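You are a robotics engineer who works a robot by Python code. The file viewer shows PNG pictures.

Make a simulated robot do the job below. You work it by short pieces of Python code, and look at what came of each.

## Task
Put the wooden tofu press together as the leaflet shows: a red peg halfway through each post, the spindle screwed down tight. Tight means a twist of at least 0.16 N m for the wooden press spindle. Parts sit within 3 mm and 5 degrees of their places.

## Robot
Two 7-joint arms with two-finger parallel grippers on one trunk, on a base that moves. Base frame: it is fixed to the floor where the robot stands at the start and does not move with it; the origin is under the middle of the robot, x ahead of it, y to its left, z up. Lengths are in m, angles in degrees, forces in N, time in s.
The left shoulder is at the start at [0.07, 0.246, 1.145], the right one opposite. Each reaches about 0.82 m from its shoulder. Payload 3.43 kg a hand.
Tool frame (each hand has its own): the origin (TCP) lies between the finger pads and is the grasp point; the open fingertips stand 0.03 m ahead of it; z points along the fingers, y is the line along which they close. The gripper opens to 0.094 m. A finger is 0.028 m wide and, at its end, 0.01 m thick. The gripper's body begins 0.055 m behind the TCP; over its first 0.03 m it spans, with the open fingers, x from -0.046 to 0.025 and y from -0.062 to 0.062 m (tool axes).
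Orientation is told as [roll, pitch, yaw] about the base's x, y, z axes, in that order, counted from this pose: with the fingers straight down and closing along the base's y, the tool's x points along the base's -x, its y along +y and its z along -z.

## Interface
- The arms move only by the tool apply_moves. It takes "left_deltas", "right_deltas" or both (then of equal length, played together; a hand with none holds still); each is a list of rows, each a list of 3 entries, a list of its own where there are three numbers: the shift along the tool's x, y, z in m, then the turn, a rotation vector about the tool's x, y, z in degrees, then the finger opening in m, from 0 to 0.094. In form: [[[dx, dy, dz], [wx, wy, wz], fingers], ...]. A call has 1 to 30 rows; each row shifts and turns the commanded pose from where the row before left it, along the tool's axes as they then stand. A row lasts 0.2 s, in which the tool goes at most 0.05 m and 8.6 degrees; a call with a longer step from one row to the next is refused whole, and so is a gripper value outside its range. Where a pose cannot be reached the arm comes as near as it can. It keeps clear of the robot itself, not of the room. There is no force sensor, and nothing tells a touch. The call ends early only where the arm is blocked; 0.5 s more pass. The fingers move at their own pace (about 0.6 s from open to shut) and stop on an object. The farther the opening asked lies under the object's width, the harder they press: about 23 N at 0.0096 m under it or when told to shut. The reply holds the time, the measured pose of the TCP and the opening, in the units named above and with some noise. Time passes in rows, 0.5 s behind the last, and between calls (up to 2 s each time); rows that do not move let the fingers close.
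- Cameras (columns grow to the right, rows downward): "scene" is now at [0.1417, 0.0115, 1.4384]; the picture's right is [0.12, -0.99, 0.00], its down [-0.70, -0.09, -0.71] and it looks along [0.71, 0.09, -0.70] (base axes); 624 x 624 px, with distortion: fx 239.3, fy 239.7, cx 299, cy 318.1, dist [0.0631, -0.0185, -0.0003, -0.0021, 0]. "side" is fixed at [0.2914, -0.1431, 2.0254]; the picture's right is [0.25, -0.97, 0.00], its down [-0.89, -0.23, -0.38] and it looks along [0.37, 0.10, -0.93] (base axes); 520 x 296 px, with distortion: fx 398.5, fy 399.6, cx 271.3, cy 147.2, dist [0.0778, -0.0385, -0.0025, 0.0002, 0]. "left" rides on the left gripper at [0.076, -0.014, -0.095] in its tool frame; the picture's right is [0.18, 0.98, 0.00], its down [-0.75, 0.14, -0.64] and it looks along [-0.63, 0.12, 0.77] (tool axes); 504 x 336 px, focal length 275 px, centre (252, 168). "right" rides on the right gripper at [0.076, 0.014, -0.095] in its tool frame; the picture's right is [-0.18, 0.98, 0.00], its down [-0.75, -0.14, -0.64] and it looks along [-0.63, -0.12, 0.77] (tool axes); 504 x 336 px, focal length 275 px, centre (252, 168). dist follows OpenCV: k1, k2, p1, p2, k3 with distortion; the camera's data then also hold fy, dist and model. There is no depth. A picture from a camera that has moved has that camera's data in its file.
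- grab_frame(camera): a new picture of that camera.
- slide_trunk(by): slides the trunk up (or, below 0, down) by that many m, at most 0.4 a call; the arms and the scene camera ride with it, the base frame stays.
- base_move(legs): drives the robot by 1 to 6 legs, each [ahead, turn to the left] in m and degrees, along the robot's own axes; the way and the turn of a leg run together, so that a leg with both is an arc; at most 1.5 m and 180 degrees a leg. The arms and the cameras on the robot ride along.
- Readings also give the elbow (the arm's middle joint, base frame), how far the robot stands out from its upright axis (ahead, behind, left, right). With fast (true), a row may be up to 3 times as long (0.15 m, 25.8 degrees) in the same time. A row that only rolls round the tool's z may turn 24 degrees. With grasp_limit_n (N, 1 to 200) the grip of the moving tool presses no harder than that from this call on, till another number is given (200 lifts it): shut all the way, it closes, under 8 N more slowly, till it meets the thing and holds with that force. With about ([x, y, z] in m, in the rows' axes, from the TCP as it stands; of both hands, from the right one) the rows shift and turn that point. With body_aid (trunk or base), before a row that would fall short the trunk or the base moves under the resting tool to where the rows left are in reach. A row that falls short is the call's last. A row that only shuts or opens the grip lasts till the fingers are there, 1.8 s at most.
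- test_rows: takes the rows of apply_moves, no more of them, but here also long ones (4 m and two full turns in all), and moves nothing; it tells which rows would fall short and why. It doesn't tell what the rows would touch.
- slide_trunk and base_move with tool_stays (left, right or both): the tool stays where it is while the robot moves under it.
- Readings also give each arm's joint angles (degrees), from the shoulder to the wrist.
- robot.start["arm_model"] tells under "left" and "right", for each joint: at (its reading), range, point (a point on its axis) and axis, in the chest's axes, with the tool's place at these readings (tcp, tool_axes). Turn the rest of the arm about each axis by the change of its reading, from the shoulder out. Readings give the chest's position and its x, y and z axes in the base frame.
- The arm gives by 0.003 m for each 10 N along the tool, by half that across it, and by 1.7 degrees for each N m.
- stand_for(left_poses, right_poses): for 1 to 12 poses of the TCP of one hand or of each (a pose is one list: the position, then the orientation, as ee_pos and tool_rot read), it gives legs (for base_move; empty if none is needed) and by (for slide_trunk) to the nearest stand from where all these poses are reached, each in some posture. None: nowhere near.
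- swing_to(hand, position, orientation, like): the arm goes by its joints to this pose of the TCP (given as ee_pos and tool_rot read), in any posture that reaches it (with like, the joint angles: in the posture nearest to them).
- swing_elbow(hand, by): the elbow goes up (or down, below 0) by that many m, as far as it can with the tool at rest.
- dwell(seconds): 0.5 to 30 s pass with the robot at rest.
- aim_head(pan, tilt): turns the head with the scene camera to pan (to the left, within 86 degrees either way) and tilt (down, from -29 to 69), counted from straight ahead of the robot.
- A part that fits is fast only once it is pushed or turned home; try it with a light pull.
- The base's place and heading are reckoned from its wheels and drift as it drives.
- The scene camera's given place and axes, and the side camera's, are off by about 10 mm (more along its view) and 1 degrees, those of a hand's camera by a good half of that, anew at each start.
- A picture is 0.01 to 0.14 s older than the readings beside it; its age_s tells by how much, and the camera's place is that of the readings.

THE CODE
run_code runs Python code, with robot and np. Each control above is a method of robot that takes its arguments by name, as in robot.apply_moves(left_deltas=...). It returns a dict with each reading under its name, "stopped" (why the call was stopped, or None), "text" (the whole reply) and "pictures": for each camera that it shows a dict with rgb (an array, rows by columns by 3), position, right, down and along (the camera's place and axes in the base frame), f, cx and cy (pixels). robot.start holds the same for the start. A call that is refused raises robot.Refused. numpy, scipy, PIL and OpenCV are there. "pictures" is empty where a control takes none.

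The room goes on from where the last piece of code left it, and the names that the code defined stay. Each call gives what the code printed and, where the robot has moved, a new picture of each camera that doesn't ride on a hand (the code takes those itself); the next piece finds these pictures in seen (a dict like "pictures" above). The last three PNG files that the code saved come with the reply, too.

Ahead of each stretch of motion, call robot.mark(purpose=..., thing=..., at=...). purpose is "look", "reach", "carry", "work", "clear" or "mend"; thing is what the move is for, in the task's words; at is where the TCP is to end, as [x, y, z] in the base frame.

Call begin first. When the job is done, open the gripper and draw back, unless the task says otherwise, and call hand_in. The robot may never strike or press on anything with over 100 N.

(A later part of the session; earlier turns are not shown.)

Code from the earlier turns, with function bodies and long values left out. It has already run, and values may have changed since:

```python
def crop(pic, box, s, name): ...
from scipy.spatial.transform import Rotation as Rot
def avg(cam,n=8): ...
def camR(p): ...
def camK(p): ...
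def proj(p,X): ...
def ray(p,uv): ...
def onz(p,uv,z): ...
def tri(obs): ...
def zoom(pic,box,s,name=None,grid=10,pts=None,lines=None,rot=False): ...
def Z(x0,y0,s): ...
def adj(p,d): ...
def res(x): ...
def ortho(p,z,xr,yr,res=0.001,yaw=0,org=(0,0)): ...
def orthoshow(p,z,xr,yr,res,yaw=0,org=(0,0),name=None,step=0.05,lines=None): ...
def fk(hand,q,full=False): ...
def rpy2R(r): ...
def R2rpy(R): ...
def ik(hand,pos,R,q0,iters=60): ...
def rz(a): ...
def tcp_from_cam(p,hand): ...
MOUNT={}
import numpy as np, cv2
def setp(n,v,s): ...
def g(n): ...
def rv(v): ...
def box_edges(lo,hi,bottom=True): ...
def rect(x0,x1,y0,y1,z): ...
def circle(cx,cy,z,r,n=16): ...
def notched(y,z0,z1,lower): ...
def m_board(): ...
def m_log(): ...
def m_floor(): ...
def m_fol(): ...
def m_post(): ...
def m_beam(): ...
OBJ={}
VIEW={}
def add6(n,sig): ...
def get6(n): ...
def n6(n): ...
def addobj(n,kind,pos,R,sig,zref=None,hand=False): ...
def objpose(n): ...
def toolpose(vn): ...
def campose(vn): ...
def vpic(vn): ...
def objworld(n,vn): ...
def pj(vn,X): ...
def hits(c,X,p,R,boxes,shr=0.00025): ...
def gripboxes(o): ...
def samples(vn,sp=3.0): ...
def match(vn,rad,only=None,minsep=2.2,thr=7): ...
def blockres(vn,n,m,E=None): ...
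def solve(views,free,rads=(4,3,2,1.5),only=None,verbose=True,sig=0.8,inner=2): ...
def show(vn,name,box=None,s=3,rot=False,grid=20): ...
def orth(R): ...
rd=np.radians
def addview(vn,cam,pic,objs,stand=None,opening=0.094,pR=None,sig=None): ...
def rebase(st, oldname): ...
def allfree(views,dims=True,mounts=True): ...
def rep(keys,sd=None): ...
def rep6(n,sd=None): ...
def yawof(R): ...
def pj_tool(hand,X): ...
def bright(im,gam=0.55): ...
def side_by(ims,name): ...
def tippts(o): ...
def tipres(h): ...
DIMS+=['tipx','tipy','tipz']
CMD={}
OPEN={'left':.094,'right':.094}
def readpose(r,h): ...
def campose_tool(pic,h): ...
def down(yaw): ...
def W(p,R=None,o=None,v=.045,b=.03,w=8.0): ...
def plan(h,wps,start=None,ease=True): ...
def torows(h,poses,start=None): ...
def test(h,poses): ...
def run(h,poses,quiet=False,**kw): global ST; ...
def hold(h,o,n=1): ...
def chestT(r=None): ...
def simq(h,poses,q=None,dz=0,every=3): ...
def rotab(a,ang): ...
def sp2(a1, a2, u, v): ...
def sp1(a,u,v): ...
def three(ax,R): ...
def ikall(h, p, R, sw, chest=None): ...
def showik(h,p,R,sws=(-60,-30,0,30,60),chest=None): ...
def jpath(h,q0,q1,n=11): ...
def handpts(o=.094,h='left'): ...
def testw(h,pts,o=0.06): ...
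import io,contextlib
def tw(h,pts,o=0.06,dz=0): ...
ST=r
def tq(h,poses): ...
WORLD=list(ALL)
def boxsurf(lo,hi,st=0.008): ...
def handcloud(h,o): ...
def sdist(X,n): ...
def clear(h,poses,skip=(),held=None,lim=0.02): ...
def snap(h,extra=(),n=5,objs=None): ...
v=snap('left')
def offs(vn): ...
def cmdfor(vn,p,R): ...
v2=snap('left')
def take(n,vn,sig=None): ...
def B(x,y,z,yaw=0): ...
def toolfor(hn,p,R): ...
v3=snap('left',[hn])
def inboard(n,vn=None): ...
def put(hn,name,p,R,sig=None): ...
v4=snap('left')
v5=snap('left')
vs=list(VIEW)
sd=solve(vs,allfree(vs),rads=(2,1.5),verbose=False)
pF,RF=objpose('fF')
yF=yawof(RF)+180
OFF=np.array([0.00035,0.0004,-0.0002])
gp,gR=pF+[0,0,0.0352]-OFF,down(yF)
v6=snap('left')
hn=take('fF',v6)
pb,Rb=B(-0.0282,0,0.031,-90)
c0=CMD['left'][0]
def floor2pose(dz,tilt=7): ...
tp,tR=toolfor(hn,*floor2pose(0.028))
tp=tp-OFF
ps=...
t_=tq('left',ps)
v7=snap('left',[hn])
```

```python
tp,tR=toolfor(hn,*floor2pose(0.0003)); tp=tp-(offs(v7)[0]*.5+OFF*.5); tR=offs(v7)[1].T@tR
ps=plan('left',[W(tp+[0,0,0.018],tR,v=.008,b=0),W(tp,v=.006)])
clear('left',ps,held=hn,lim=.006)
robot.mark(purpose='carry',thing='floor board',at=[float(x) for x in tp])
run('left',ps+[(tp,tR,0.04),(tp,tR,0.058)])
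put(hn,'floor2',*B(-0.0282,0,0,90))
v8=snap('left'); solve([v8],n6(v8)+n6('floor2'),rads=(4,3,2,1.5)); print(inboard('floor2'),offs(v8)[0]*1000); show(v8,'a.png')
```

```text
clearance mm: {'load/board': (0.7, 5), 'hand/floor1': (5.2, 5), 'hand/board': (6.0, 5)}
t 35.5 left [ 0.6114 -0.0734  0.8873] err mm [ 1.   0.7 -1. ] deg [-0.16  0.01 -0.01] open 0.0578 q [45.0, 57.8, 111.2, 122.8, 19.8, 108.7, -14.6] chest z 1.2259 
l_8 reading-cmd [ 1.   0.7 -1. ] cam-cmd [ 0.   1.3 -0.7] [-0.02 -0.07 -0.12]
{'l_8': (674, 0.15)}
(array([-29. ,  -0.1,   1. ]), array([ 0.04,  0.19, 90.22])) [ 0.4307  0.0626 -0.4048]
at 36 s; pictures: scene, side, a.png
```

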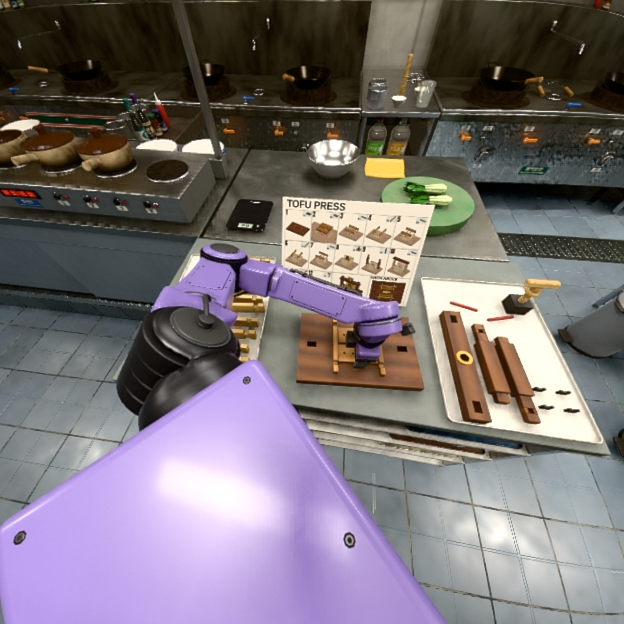

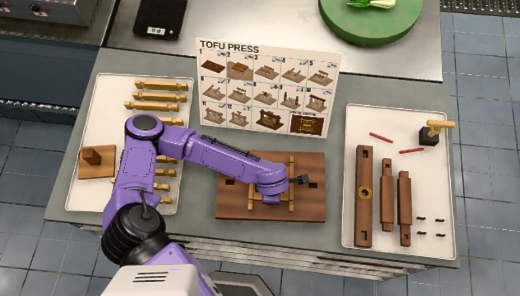

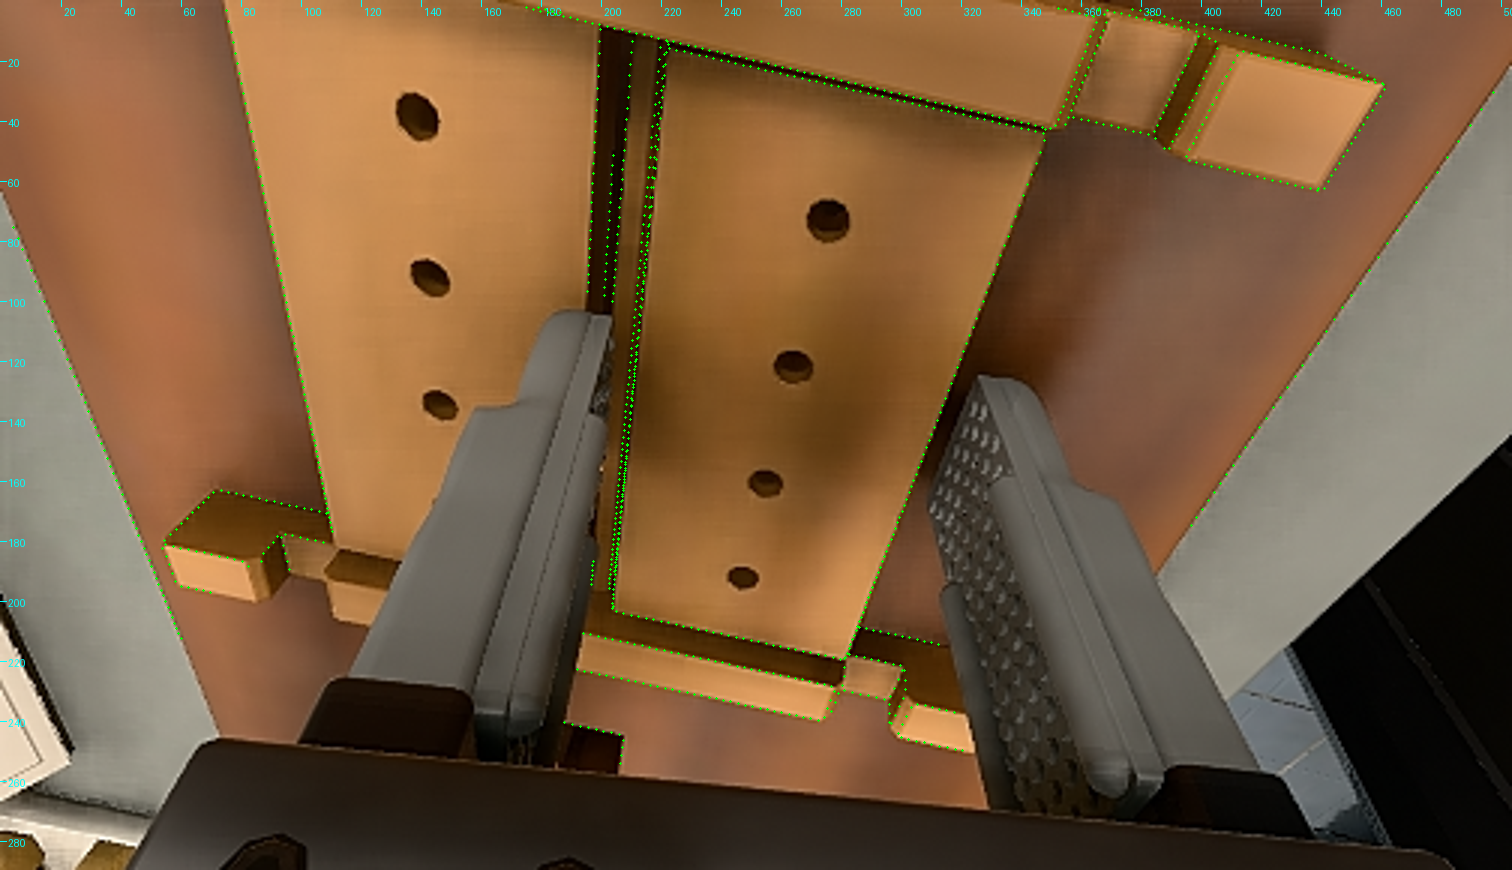

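```python
def rayplane_tool(h,uv,y):
    m=get6('M'+h); mp,mR=MOUNT[h]; d=(rv(m[3:])@mR)@np.array([(uv[0]-252)/274.8,(uv[1]-168)/274.8,1]); c=mp+m[:3]; return c+d*(y-c[1])/d[1]
print('rail start',rayplane_tool('left',(340,157),.0306),'step',rayplane_tool('left',(169,134.5),-.0406))
vs=list(VIEW); sd=solve(vs,allfree(vs),rads=(1.5,),verbose=False); rep(DIMS,sd); rep6('Mleft',sd)
print(inboard('floor1'),inboard('floor2'))
OFFS=np.array([offs(x)[0] for x in VIEW if 'cmd' in VIEW[x]]); OFF=OFFS.mean(0); print(OFF*1000,OFFS.std(0)*1000)
BYAW=yawof(objpose('board')[1])
def logyaw(n):
    y=yawof(objpose(n)[1]); return (y-13)%180+13
def reach_log(n,top,via=None,go=True):
    # top: height of the highest part on the board above the board's top
    p,R=objpose(n); y=logyaw(n); c0=CMD['left'][0]; y0=R2rpy(CMD['left'][1])[2]
    zt=max(objpose('board')[0][2]+top+0.03+0.018,0.925)
    hov=np.array([p[0],p[1],0.906])-OFF
    mid=np.array(via or [min(0.69,p[0]+0.03),0.19]+[0]); mid[2]=zt+0.003
    ps=plan('left',[W([c0[0],c0[1],zt],None,None,v=.025,b=.012),W(mid,down((y0+2*y)/3),.026,b=.1),W(hov,down(y))])
    clear('left',ps[1:],lim=.015); t_=tq('left',ps); print(len(ps),t_); assert t_.startswith('every')
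    if not go: return
    robot.mark(purpose='reach',thing='log',at=[float(x) for x in hov])
    run('left',ps); print('elbow',ST['left_elbow'])
    vn=snap('left'); p0=objpose(n)[0]
    solve([vn],n6(vn),rads=(4,3,2)); 
    vs=[x for x in VIEW if n in VIEW[x]['objs']]
    solve(vs,n6(vn)+n6(n),rads=(2,1.5),verbose=False)
    print('off',offs(vn)[0]*1000,'log moved',(objpose(n)[0]-p0)*1000,'yaw',logyaw(n)); return vn
v9=reach_log('log9',0.018); show(v9,'a.png')
```

```text
rail start [0.0136 0.0306 0.0041] step [ 0.0108 -0.0406  0.0065]
ba 109.91±0.10; bb 165.20±0.15; bt 25.31±0.25; mv 128.06±0.13; ma 8.67±0.06; mb 13.62±0.09; s 61.12±0.05; logw 6.02±0.01; logL 86.67±0.08; sh 18.02±0.07; nt 8.33±0.04; nb 6.58±0.03; nd 9.36±0.05; nch 1.93±0.06; rw 1.90±0.05; rh 5.09±0.18; logH 35.51±0.07; fa 53.11±0.07; fb 24.85±0.03; ft 11.47±0.12; la 52.39±0.08; lt 12.88±0.14; lk 14.28±0.03; lh 83.70±0.17; pw 17.56±0.09; pt 14.38±0.16; pL 143.11±0.33; ptw 12.91±0.09; ptt 8.00±0.20; ptt1 8.08±0.13; pl0 23.78±0.30; pl1 61.37±0.31; phx 36.40±0.27; phr 5.95±0.15; pch 0.72±0.34; ea 157.64±0.18; eb 23.69±0.09; et 29.06±0.23; ema 8.55±0.12; emb 13.63±0.15; enh 1.00±1.00; enR 21.00±2.00; enr 9.00±2.00; ztray 823.82±0.42; tipx 13.58±0.09; tipy 0.52±0.14; tipz 30.01±0.27
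Mleft [ 1.02 -4.71  7.95] [-0.3  -0.24  0.4 ] [0.24 0.13 0.38 0.02 0.03 0.04]
(array([29.5, -0.8,  0.2]), array([ 0.19, -0.14, 90.3 ])) (array([-28.9,  -0.3,   1.2]), array([ 0.04,  0.33, 90.26]))
[ 0.584   0.6025 -0.5151] [0.3938 0.3858 0.4969]
clearance mm: {'hand/floor2': (11.8, 0), 'hand/leaflet': (3.6, 11)}
15 every row is in reach
t 39.2 left [0.8808 0.3853 0.9067] err mm [2.2 0.9 0.2] deg [-0.05  0.19  0.26] open 0.0263 q [43.1, 84.7, 116.3, 51.1, 75.5, 85.4, -102.6] chest z 1.2261 
elbow [0.564, 0.351, 1.1953]
l_9 reading-cmd [2.2 0.9 0.2] cam-cmd [1.1 2.3 0.2] [-0.17  0.25  0.25]
{'l_9': (947, 0.23)}
off [0.7021 1.262  0.065 ] log moved [-0.0642  0.0262  0.    ] yaw 102.87277833672246
at 39 s; pictures: scene, side, a.png
```

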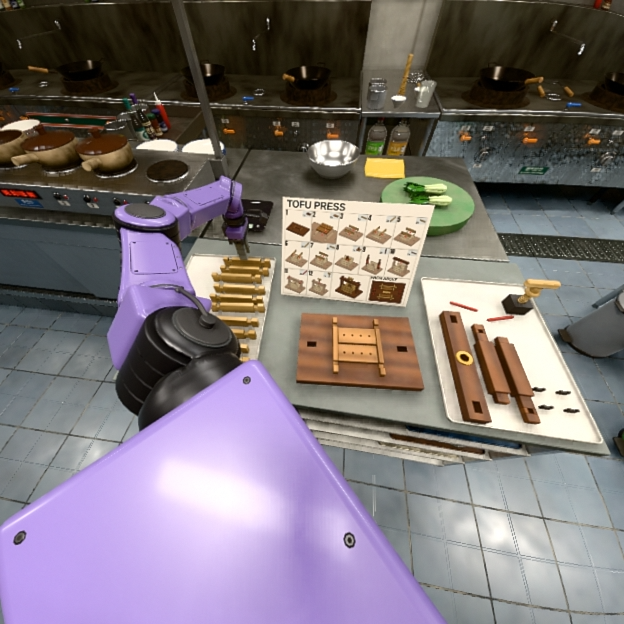

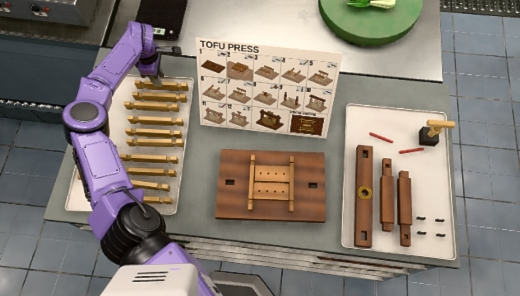

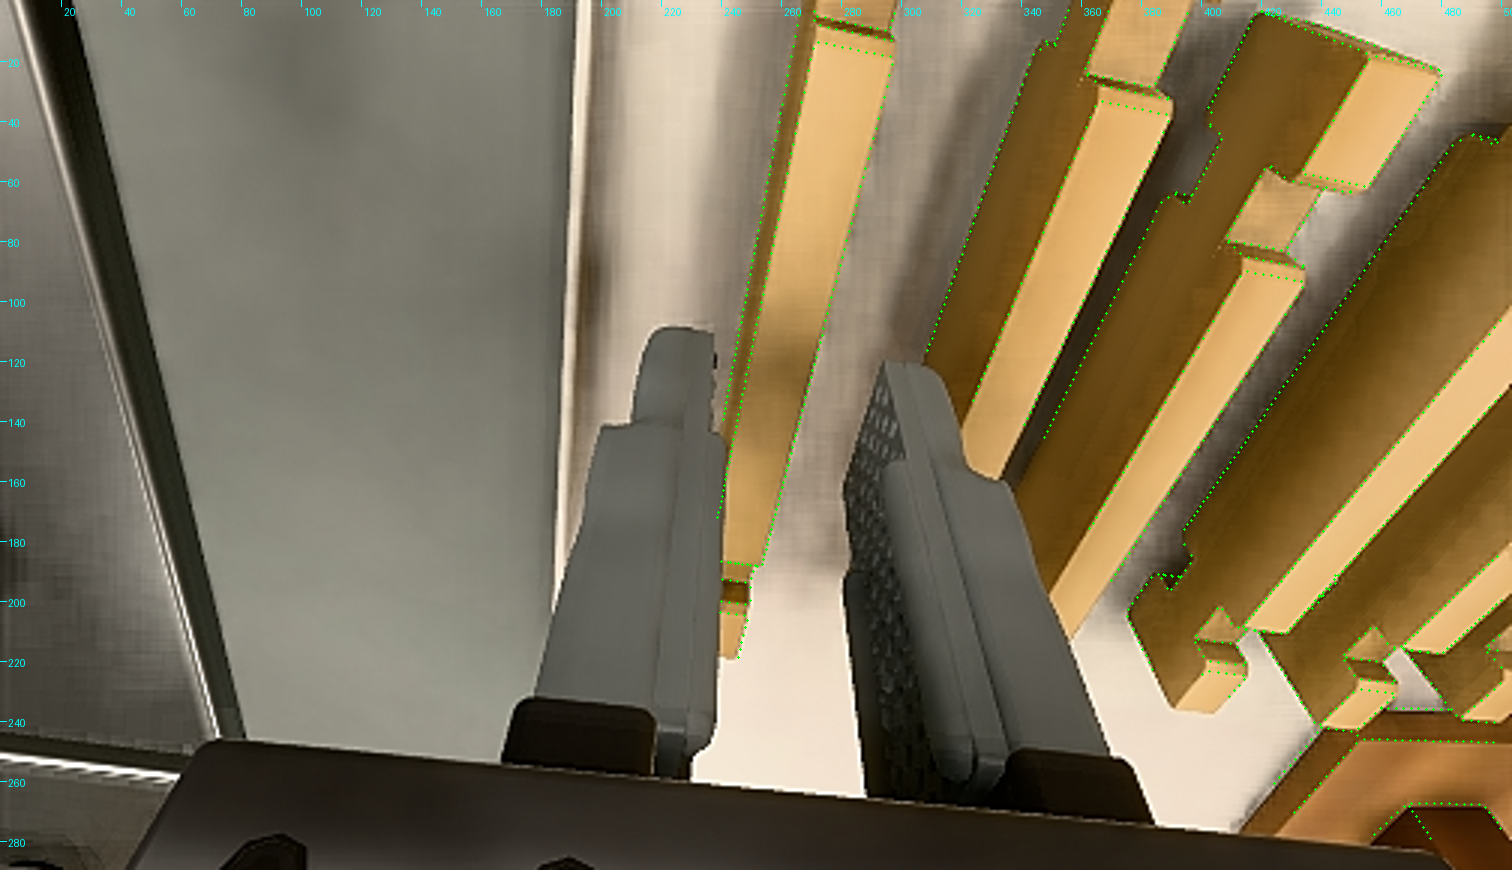

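```python
a=VIEW['side0']['pic']['rgb'][30:140,205:345].astype(float); b=seen['side']['rgb'][30:140,205:345].astype(float)
print('leaflet shift px',cv2.phaseCorrelate(a.mean(2),b.mean(2)))
_clear=clear
def clear(h,poses,skip=(),held=None,lim=0.02,need=None):
    buf=io.StringIO()
    with contextlib.redirect_stdout(buf): _clear(h,poses,skip,held,max(lim,0.025))
    d=eval(buf.getvalue().split('mm:')[1]); print('clearance',{k:v for k,v in d.items() if v[0]<lim*1000 or 'leaflet' in k})
    assert all(v[0]>=20 for k,v in d.items() if 'leaflet' in k),'leaflet'
    if need is not None: assert all(v[0]>=need for v in d.values()),'too close'
    return d
def grip_log(n,vn):
    p,R=objpose(n); gp=p+[0,0,0.046]-(offs(vn)[0]+OFF)/2; gR=down(logyaw(n))
    ps=plan('left',[W(gp,gR,v=.014)]); clear('left',ps,lim=.008,need=2.5)
    robot.mark(purpose='reach',thing='log',at=[float(x) for x in gp])
    run('left',ps+[(gp,gR,OPEN['left']),(gp,gR,0.002)])
    assert 0.008<ST['left_opening']<0.0135
    v=snap('left'); VIEW[v]['skip']=[n]; solve([v],n6(v),rads=(3,2,1.5))
    hn=take(n,v,[.0007,.0003,.0007,rd(.3),rd(.5),rd(.3)]); VIEW[v]['objs']=WORLD+[hn]
    # the pads centre and square the log
    OBJ[hn]['pos'][1]=0; e=Rot.from_matrix(OBJ[hn]['R']).as_matrix(); x=e[:,0].copy(); x[1]=0; x/=np.linalg.norm(x); y=np.array([0,np.sign(e[1,1]),0.]); OBJ[hn]['R']=np.c_[x,y,np.cross(x,y)]
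    solve([v],n6(hn),rads=(3,2,1.5),verbose=False); rep6(hn); print('off',offs(v)[0]*1000); return hn,v
def seat(layer,side):
    s=g('s'); z=(layer-1)*0.0179
    return B(side*s,0,z,90) if layer%2 else B(0,side*s,z,0)
def logtool(hn,p,R,yaw):
    best=None
    for a in (0,180):
        tp,tR=toolfor(hn,p,R@rz(a)); d=abs((R2rpy(tR)[2]-yaw+180)%360-180)
        if best is None or d<best[0]: best=(d,tp,tR,R@rz(a))
    return best[1:]
def carry_log(hn,layer,side,vias=None,go=True,yaw=None):
    yaw=yaw if yaw is not None else (BYAW+90 if layer%2 else BYAW)
    p,R=seat(layer,side); tp,tR,_=logtool(hn,p+[0,0,0.018+0.006],R,yaw); tp=tp-OFF
    c0=CMD['left'][0]; y0=R2rpy(CMD['left'][1])[2]; zt=max(tp[2]+0.022,0.93)
    vias=vias or ([(0.745,0.345),(0.66,0.17)] if c0[0]>0.78 else [(min(c0[0]+0.02,0.67),0.17)])
    wp=[W(c0+[0,0,0.05],v=.022,b=.012)]
    for i,q in enumerate(vias): wp.append(W([*q,zt],down(y0+(yaw-y0)*(i+1)/(len(vias)+1)*.9),b=.1))
    wp+=[W([tp[0],tp[1],zt],tR,b=.02),W(tp,v=.02)]
    ps=plan('left',wp); clear('left',ps,held=hn,lim=.015,need=3); t_=tq('left',ps); print(len(ps),t_); assert t_.startswith('every')
    if not go: return
    robot.mark(purpose='carry',thing='log',at=[float(x) for x in tp])
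    run('left',ps); print('elbow',ST['left_elbow'])
    v=snap('left',[hn]); solve([v],n6(v),rads=(4,3),verbose=False); solve([v],n6(v)+n6(hn),rads=(2,1.5)); rep6(hn)
    print('off',offs(v)[0]*1000,'log in board frame',inboard(hn,v)); return v
hn,v10=grip_log('log9',v9); show(v10,'a.png')
carry_log(hn,1,1,go=False)
```

```text
leaflet shift px ((-0.0029949917026783623, 0.006536199892721584), 0.9982721132587482)
clearance {'hand/log8': (5.8, 3), 'hand/log9': (6.1, 3)}
t 40.9 left [0.881  0.3863 0.8692] err mm [ 2.5  2.2 -0.8] deg [-0.14  0.17 -0.17] open 0.0116 q [41.5, 80.5, 114.5, 46.2, 78.5, 80.8, -103.4] chest z 1.2261 
l_10 reading-cmd [ 2.5  2.2 -0.8] cam-cmd [-0.6  1.8 -0.2] [-0.09  0.28 -0.16]
{'l_10': (558, 0.3)}
log9_h [ 0.4 -0.2 45.4]
log9_h [-0.63 -0.    0.18] [ 0.15 -0.05  0.08] 
off [ 0.5498  1.2873 -0.7807]
clearance {'load/tray': (5.7, 0), 'load/board': (6.9, 16), 'load/floor1': (12.8, 16)}
17 every row is in reach
at 41 s; pictures: scene, side, a.png
```

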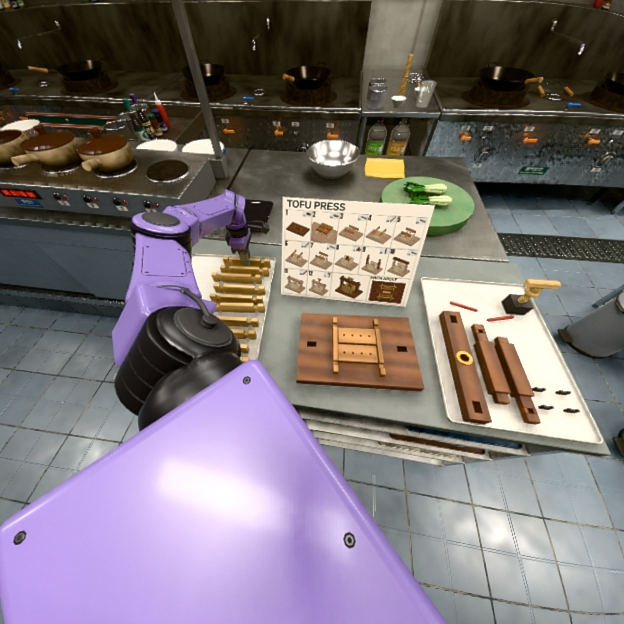

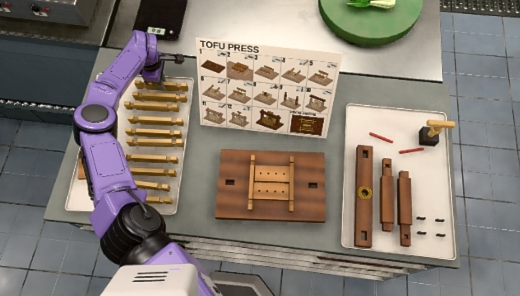

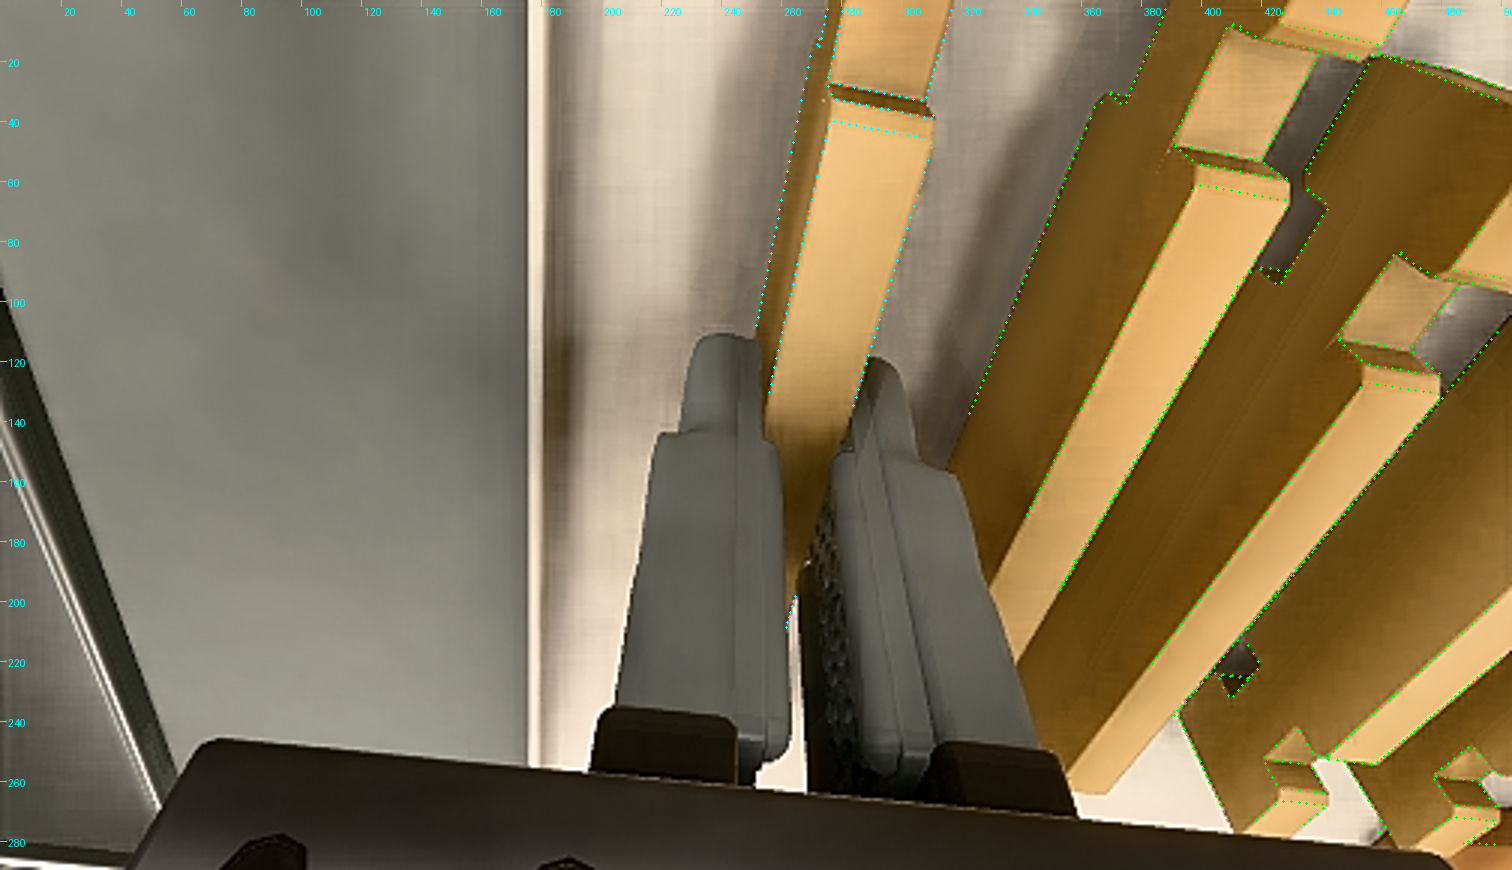

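```python
v11=carry_log(hn,1,1); show(v11,'a.png')
```

```text
clearance {'load/tray': (5.7, 0), 'load/board': (6.9, 16), 'load/floor1': (12.8, 16)}
17 every row is in reach
t 45.0 left [ 0.7028 -0.051   0.9185] err mm [ 0.8  1.  -0.5] deg [-0.15  0.01  0.05] open 0.0116 q [50.2, 62.5, 117.0, 109.0, 37.8, 105.0, -31.7] chest z 1.2259 
elbow [0.603, 0.2698, 1.1332]
l_11 reading-cmd [ 0.8  1.  -0.5] cam-cmd [-0.8  1.5  0.8] [-0.15  0.06  0.07]
{'l_11': (610, 0.13)}
log9_h [-0.8  -0.02  0.05] [ 0.11 -0.3   0.04] 
off [ 0.7821  0.6689 -0.9842] log in board frame (array([61.3,  0.1, 23.7]), array([ 0.15, -0.12, 90.08]))
at 45 s; pictures: scene, side, a.png
```

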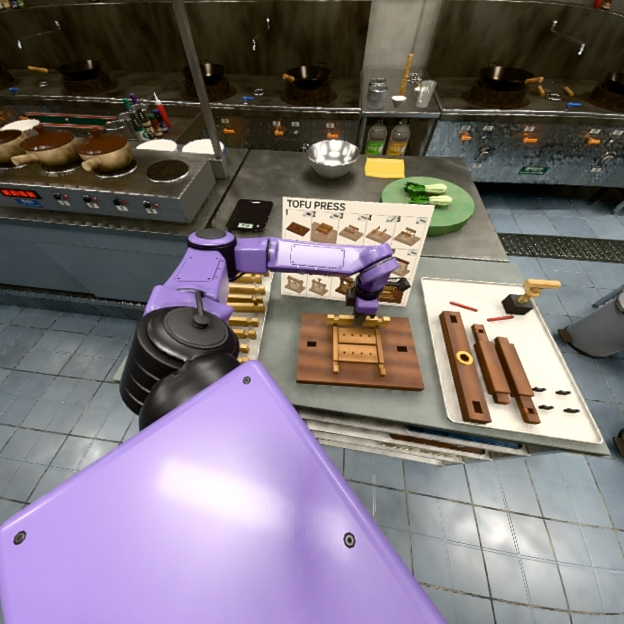

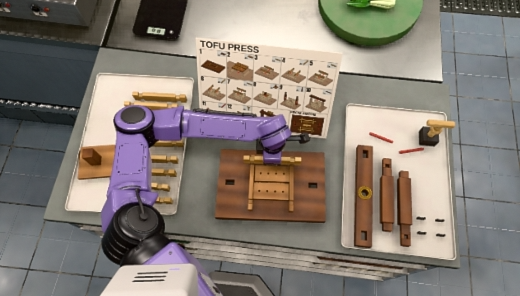

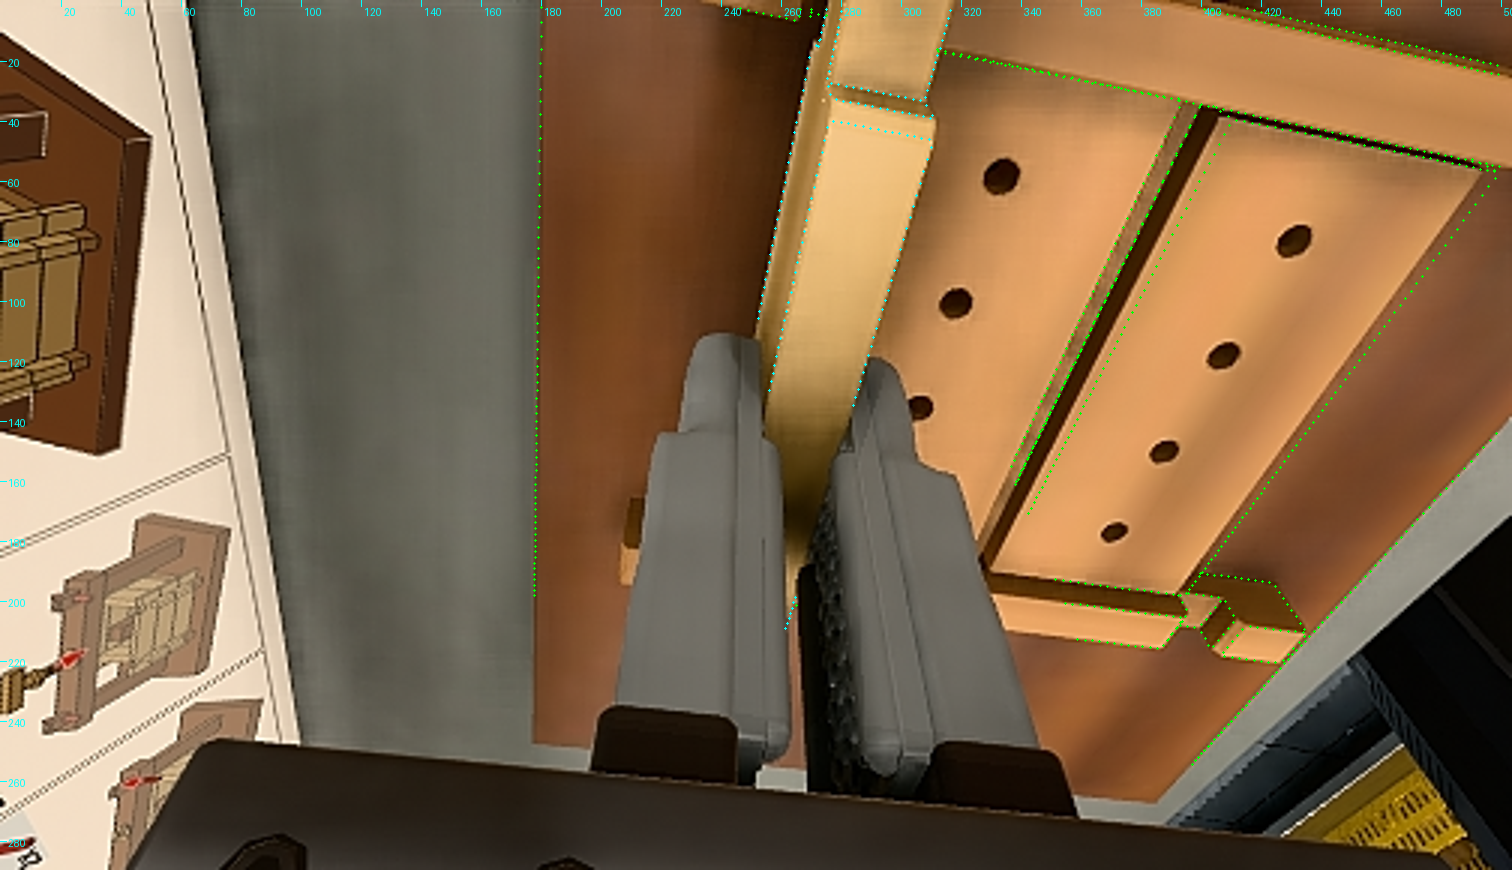

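```python
def renew(n,new,views,sig=None):
    p,R=objpose(n); addobj(new,OBJ[n]['kind'],p,R,sig or [.003,.003,.001,rd(.7),rd(.7),rd(1.5)]); WORLD[WORLD.index(n)]=new
    for vn in views: VIEW[vn]['objs']=[new if x==n else x for x in VIEW[vn]['objs']]
renew('floor2','floor2b',[v11])
OBJ['floor2b']['pos'],OBJ['floor2b']['R']=B(-0.0272,0,0,90)
solve([v11],n6('floor2b'),rads=(4,3,2,1.5)); print(inboard('floor2b'))
show(v11,'a.png',box=(280,0,504,230),s=6)
zoom(VIEW[v8]['pic'],(170,0,400,240),5,'b.png')
```

```text
{'l_11': (668, 0.1)}
(array([-26.9,   0. ,   0.5]), array([-0.24, -0.19, 89.88]))
at 45 s; pictures: a.png, b.png
```

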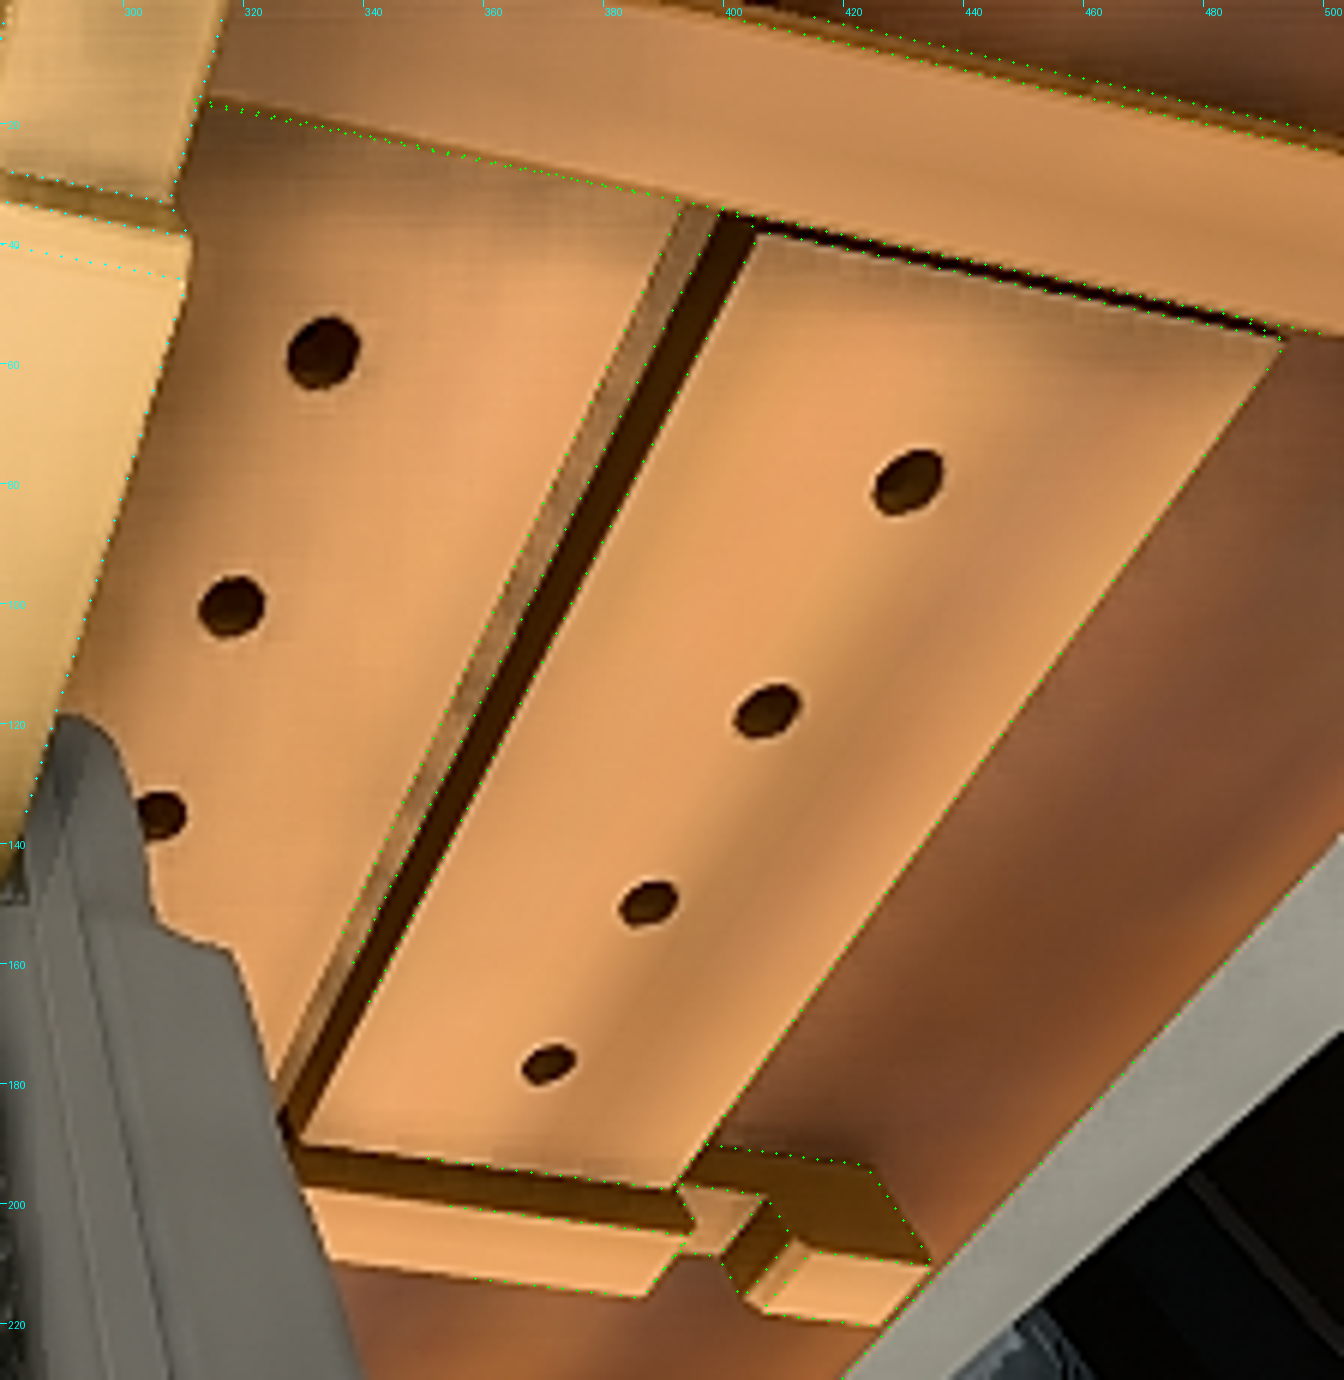

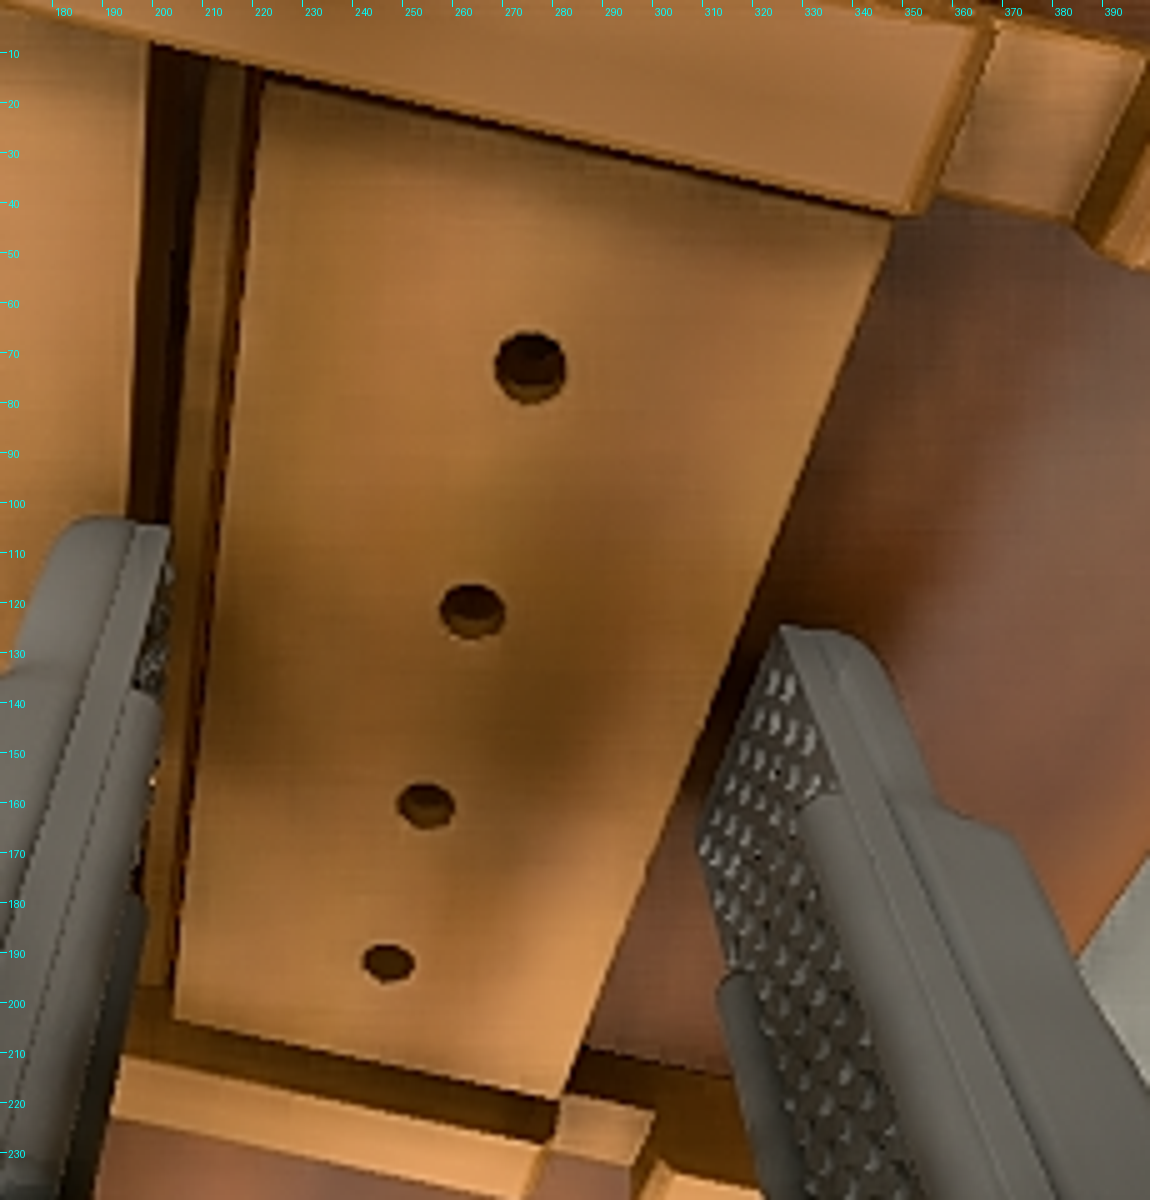

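```python
def lower_log(hn,v,layer,side,press=0.0006,out=0.0):
    p,R=seat(layer,side); yaw=R2rpy(CMD['left'][1])[2]
    if out: p=p+(p-B(0,0,0)[0])*[1,1,0]/g('s')*out
    tp,tR,Rl=logtool(hn,p-[0,0,press],R,yaw); dp,dR=offs(v); tp=tp-(dp*.6+OFF*.4); tR=rv(-0.5*Rot.from_matrix(dR).as_rotvec())@tR
    ps=plan('left',[W(tp+[0,0,0.019+press],tR,v=.006,b=0),W(tp,v=.006)])
    robot.mark(purpose='carry',thing='log',at=[float(x) for x in tp])
    run('left',ps)
    v=snap('left',[hn]); solve([v],n6(v),rads=(3,2),verbose=False); solve([v],n6(v)+n6(hn),rads=(2,1.5)); rep6(hn)
    print('off',offs(v)[0]*1000,'log in board frame',inboard(hn,v),'seat z',(layer-1)*17.9); return v
v12=lower_log(hn,v11,1,1,out=0.0002); show(v12,'a.png')
```

```text
t 46.6 left [ 0.7025 -0.0518  0.8958] err mm [0.4 0.1 1.3] deg [0.12 0.07 0.01] open 0.0116 q [48.4, 61.5, 115.8, 107.2, 37.2, 101.6, -30.6] chest z 1.2261 
l_12 reading-cmd [0.4 0.1 1.3] cam-cmd [-0.7  1.6  1.7] [0.06 0.07 0.06]
{'l_12': (647, 0.15)}
log9_h [-0.76  0.02  0.15] [ 0.14 -0.22  0.03] 
off [0.1529 0.5798 0.6384] log in board frame (array([60.7,  0.1,  0.7]), array([ 0.01, -0.08, 90.07])) seat z 0.0
at 47 s; pictures: scene, side, a.png
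```

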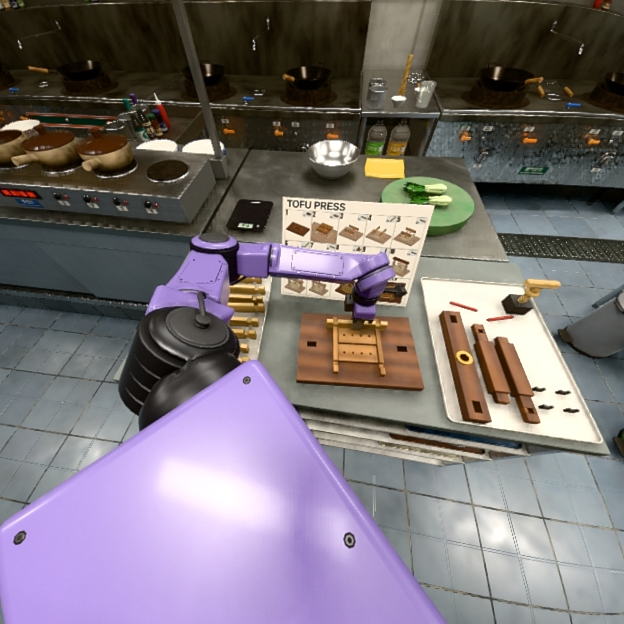

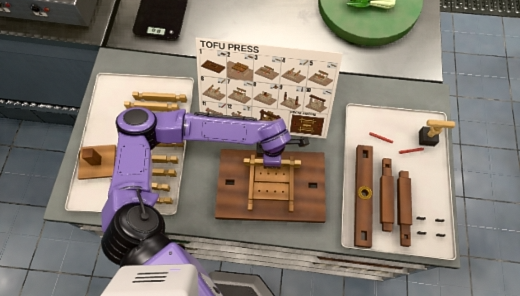

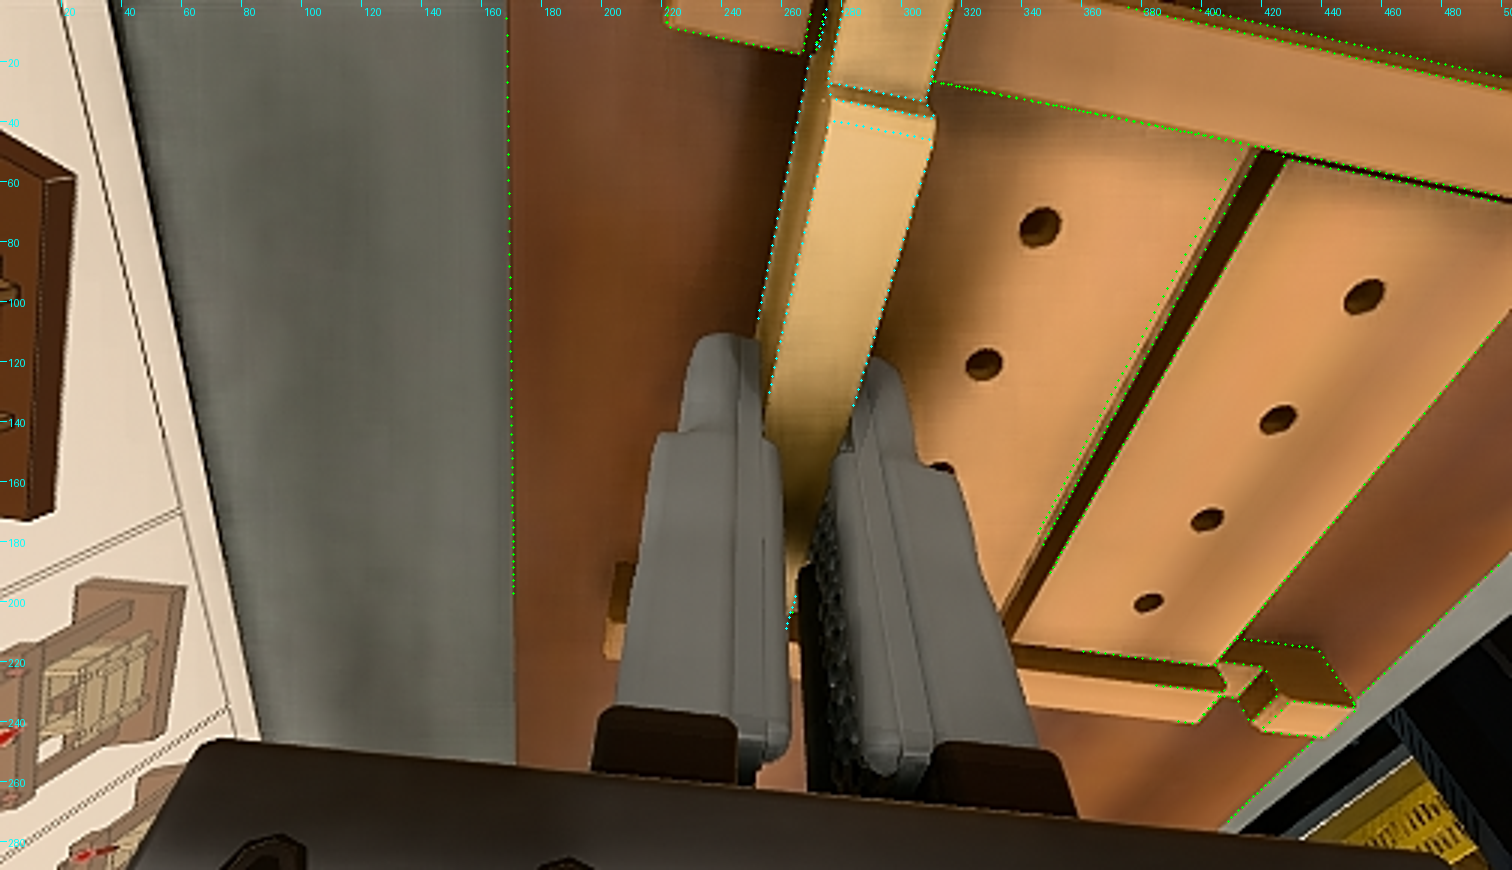

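```python
renew('floor1','floor1b',[v12])
OBJ['floor1b']['pos'],OBJ['floor1b']['R']=B(0.028,-0.0005,0,90)
solve([v12],n6('floor1b')+n6(v12),rads=(3,2,1.5)); print(inboard('floor1b'),offs(v12)[0]*1000,inboard(hn,v12))
show(v12,'a.png',box=(280,0,504,260),s=5)
side_by([zoom(VIEW[v11]['pic'],(350,10,450,110),7),zoom(VIEW[v12]['pic'],(370,20,470,120),7)],'b.png')
```

```text
{'l_12': (490, 0.09)}
(array([28. , -0.5,  0. ]), array([ 0.,  0., 90.])) [0.0814 0.5088 0.6596] (array([60.6,  0.1,  0.8]), array([-0.01, -0.08, 90.04]))
at 47 s; pictures: a.png, b.png
```

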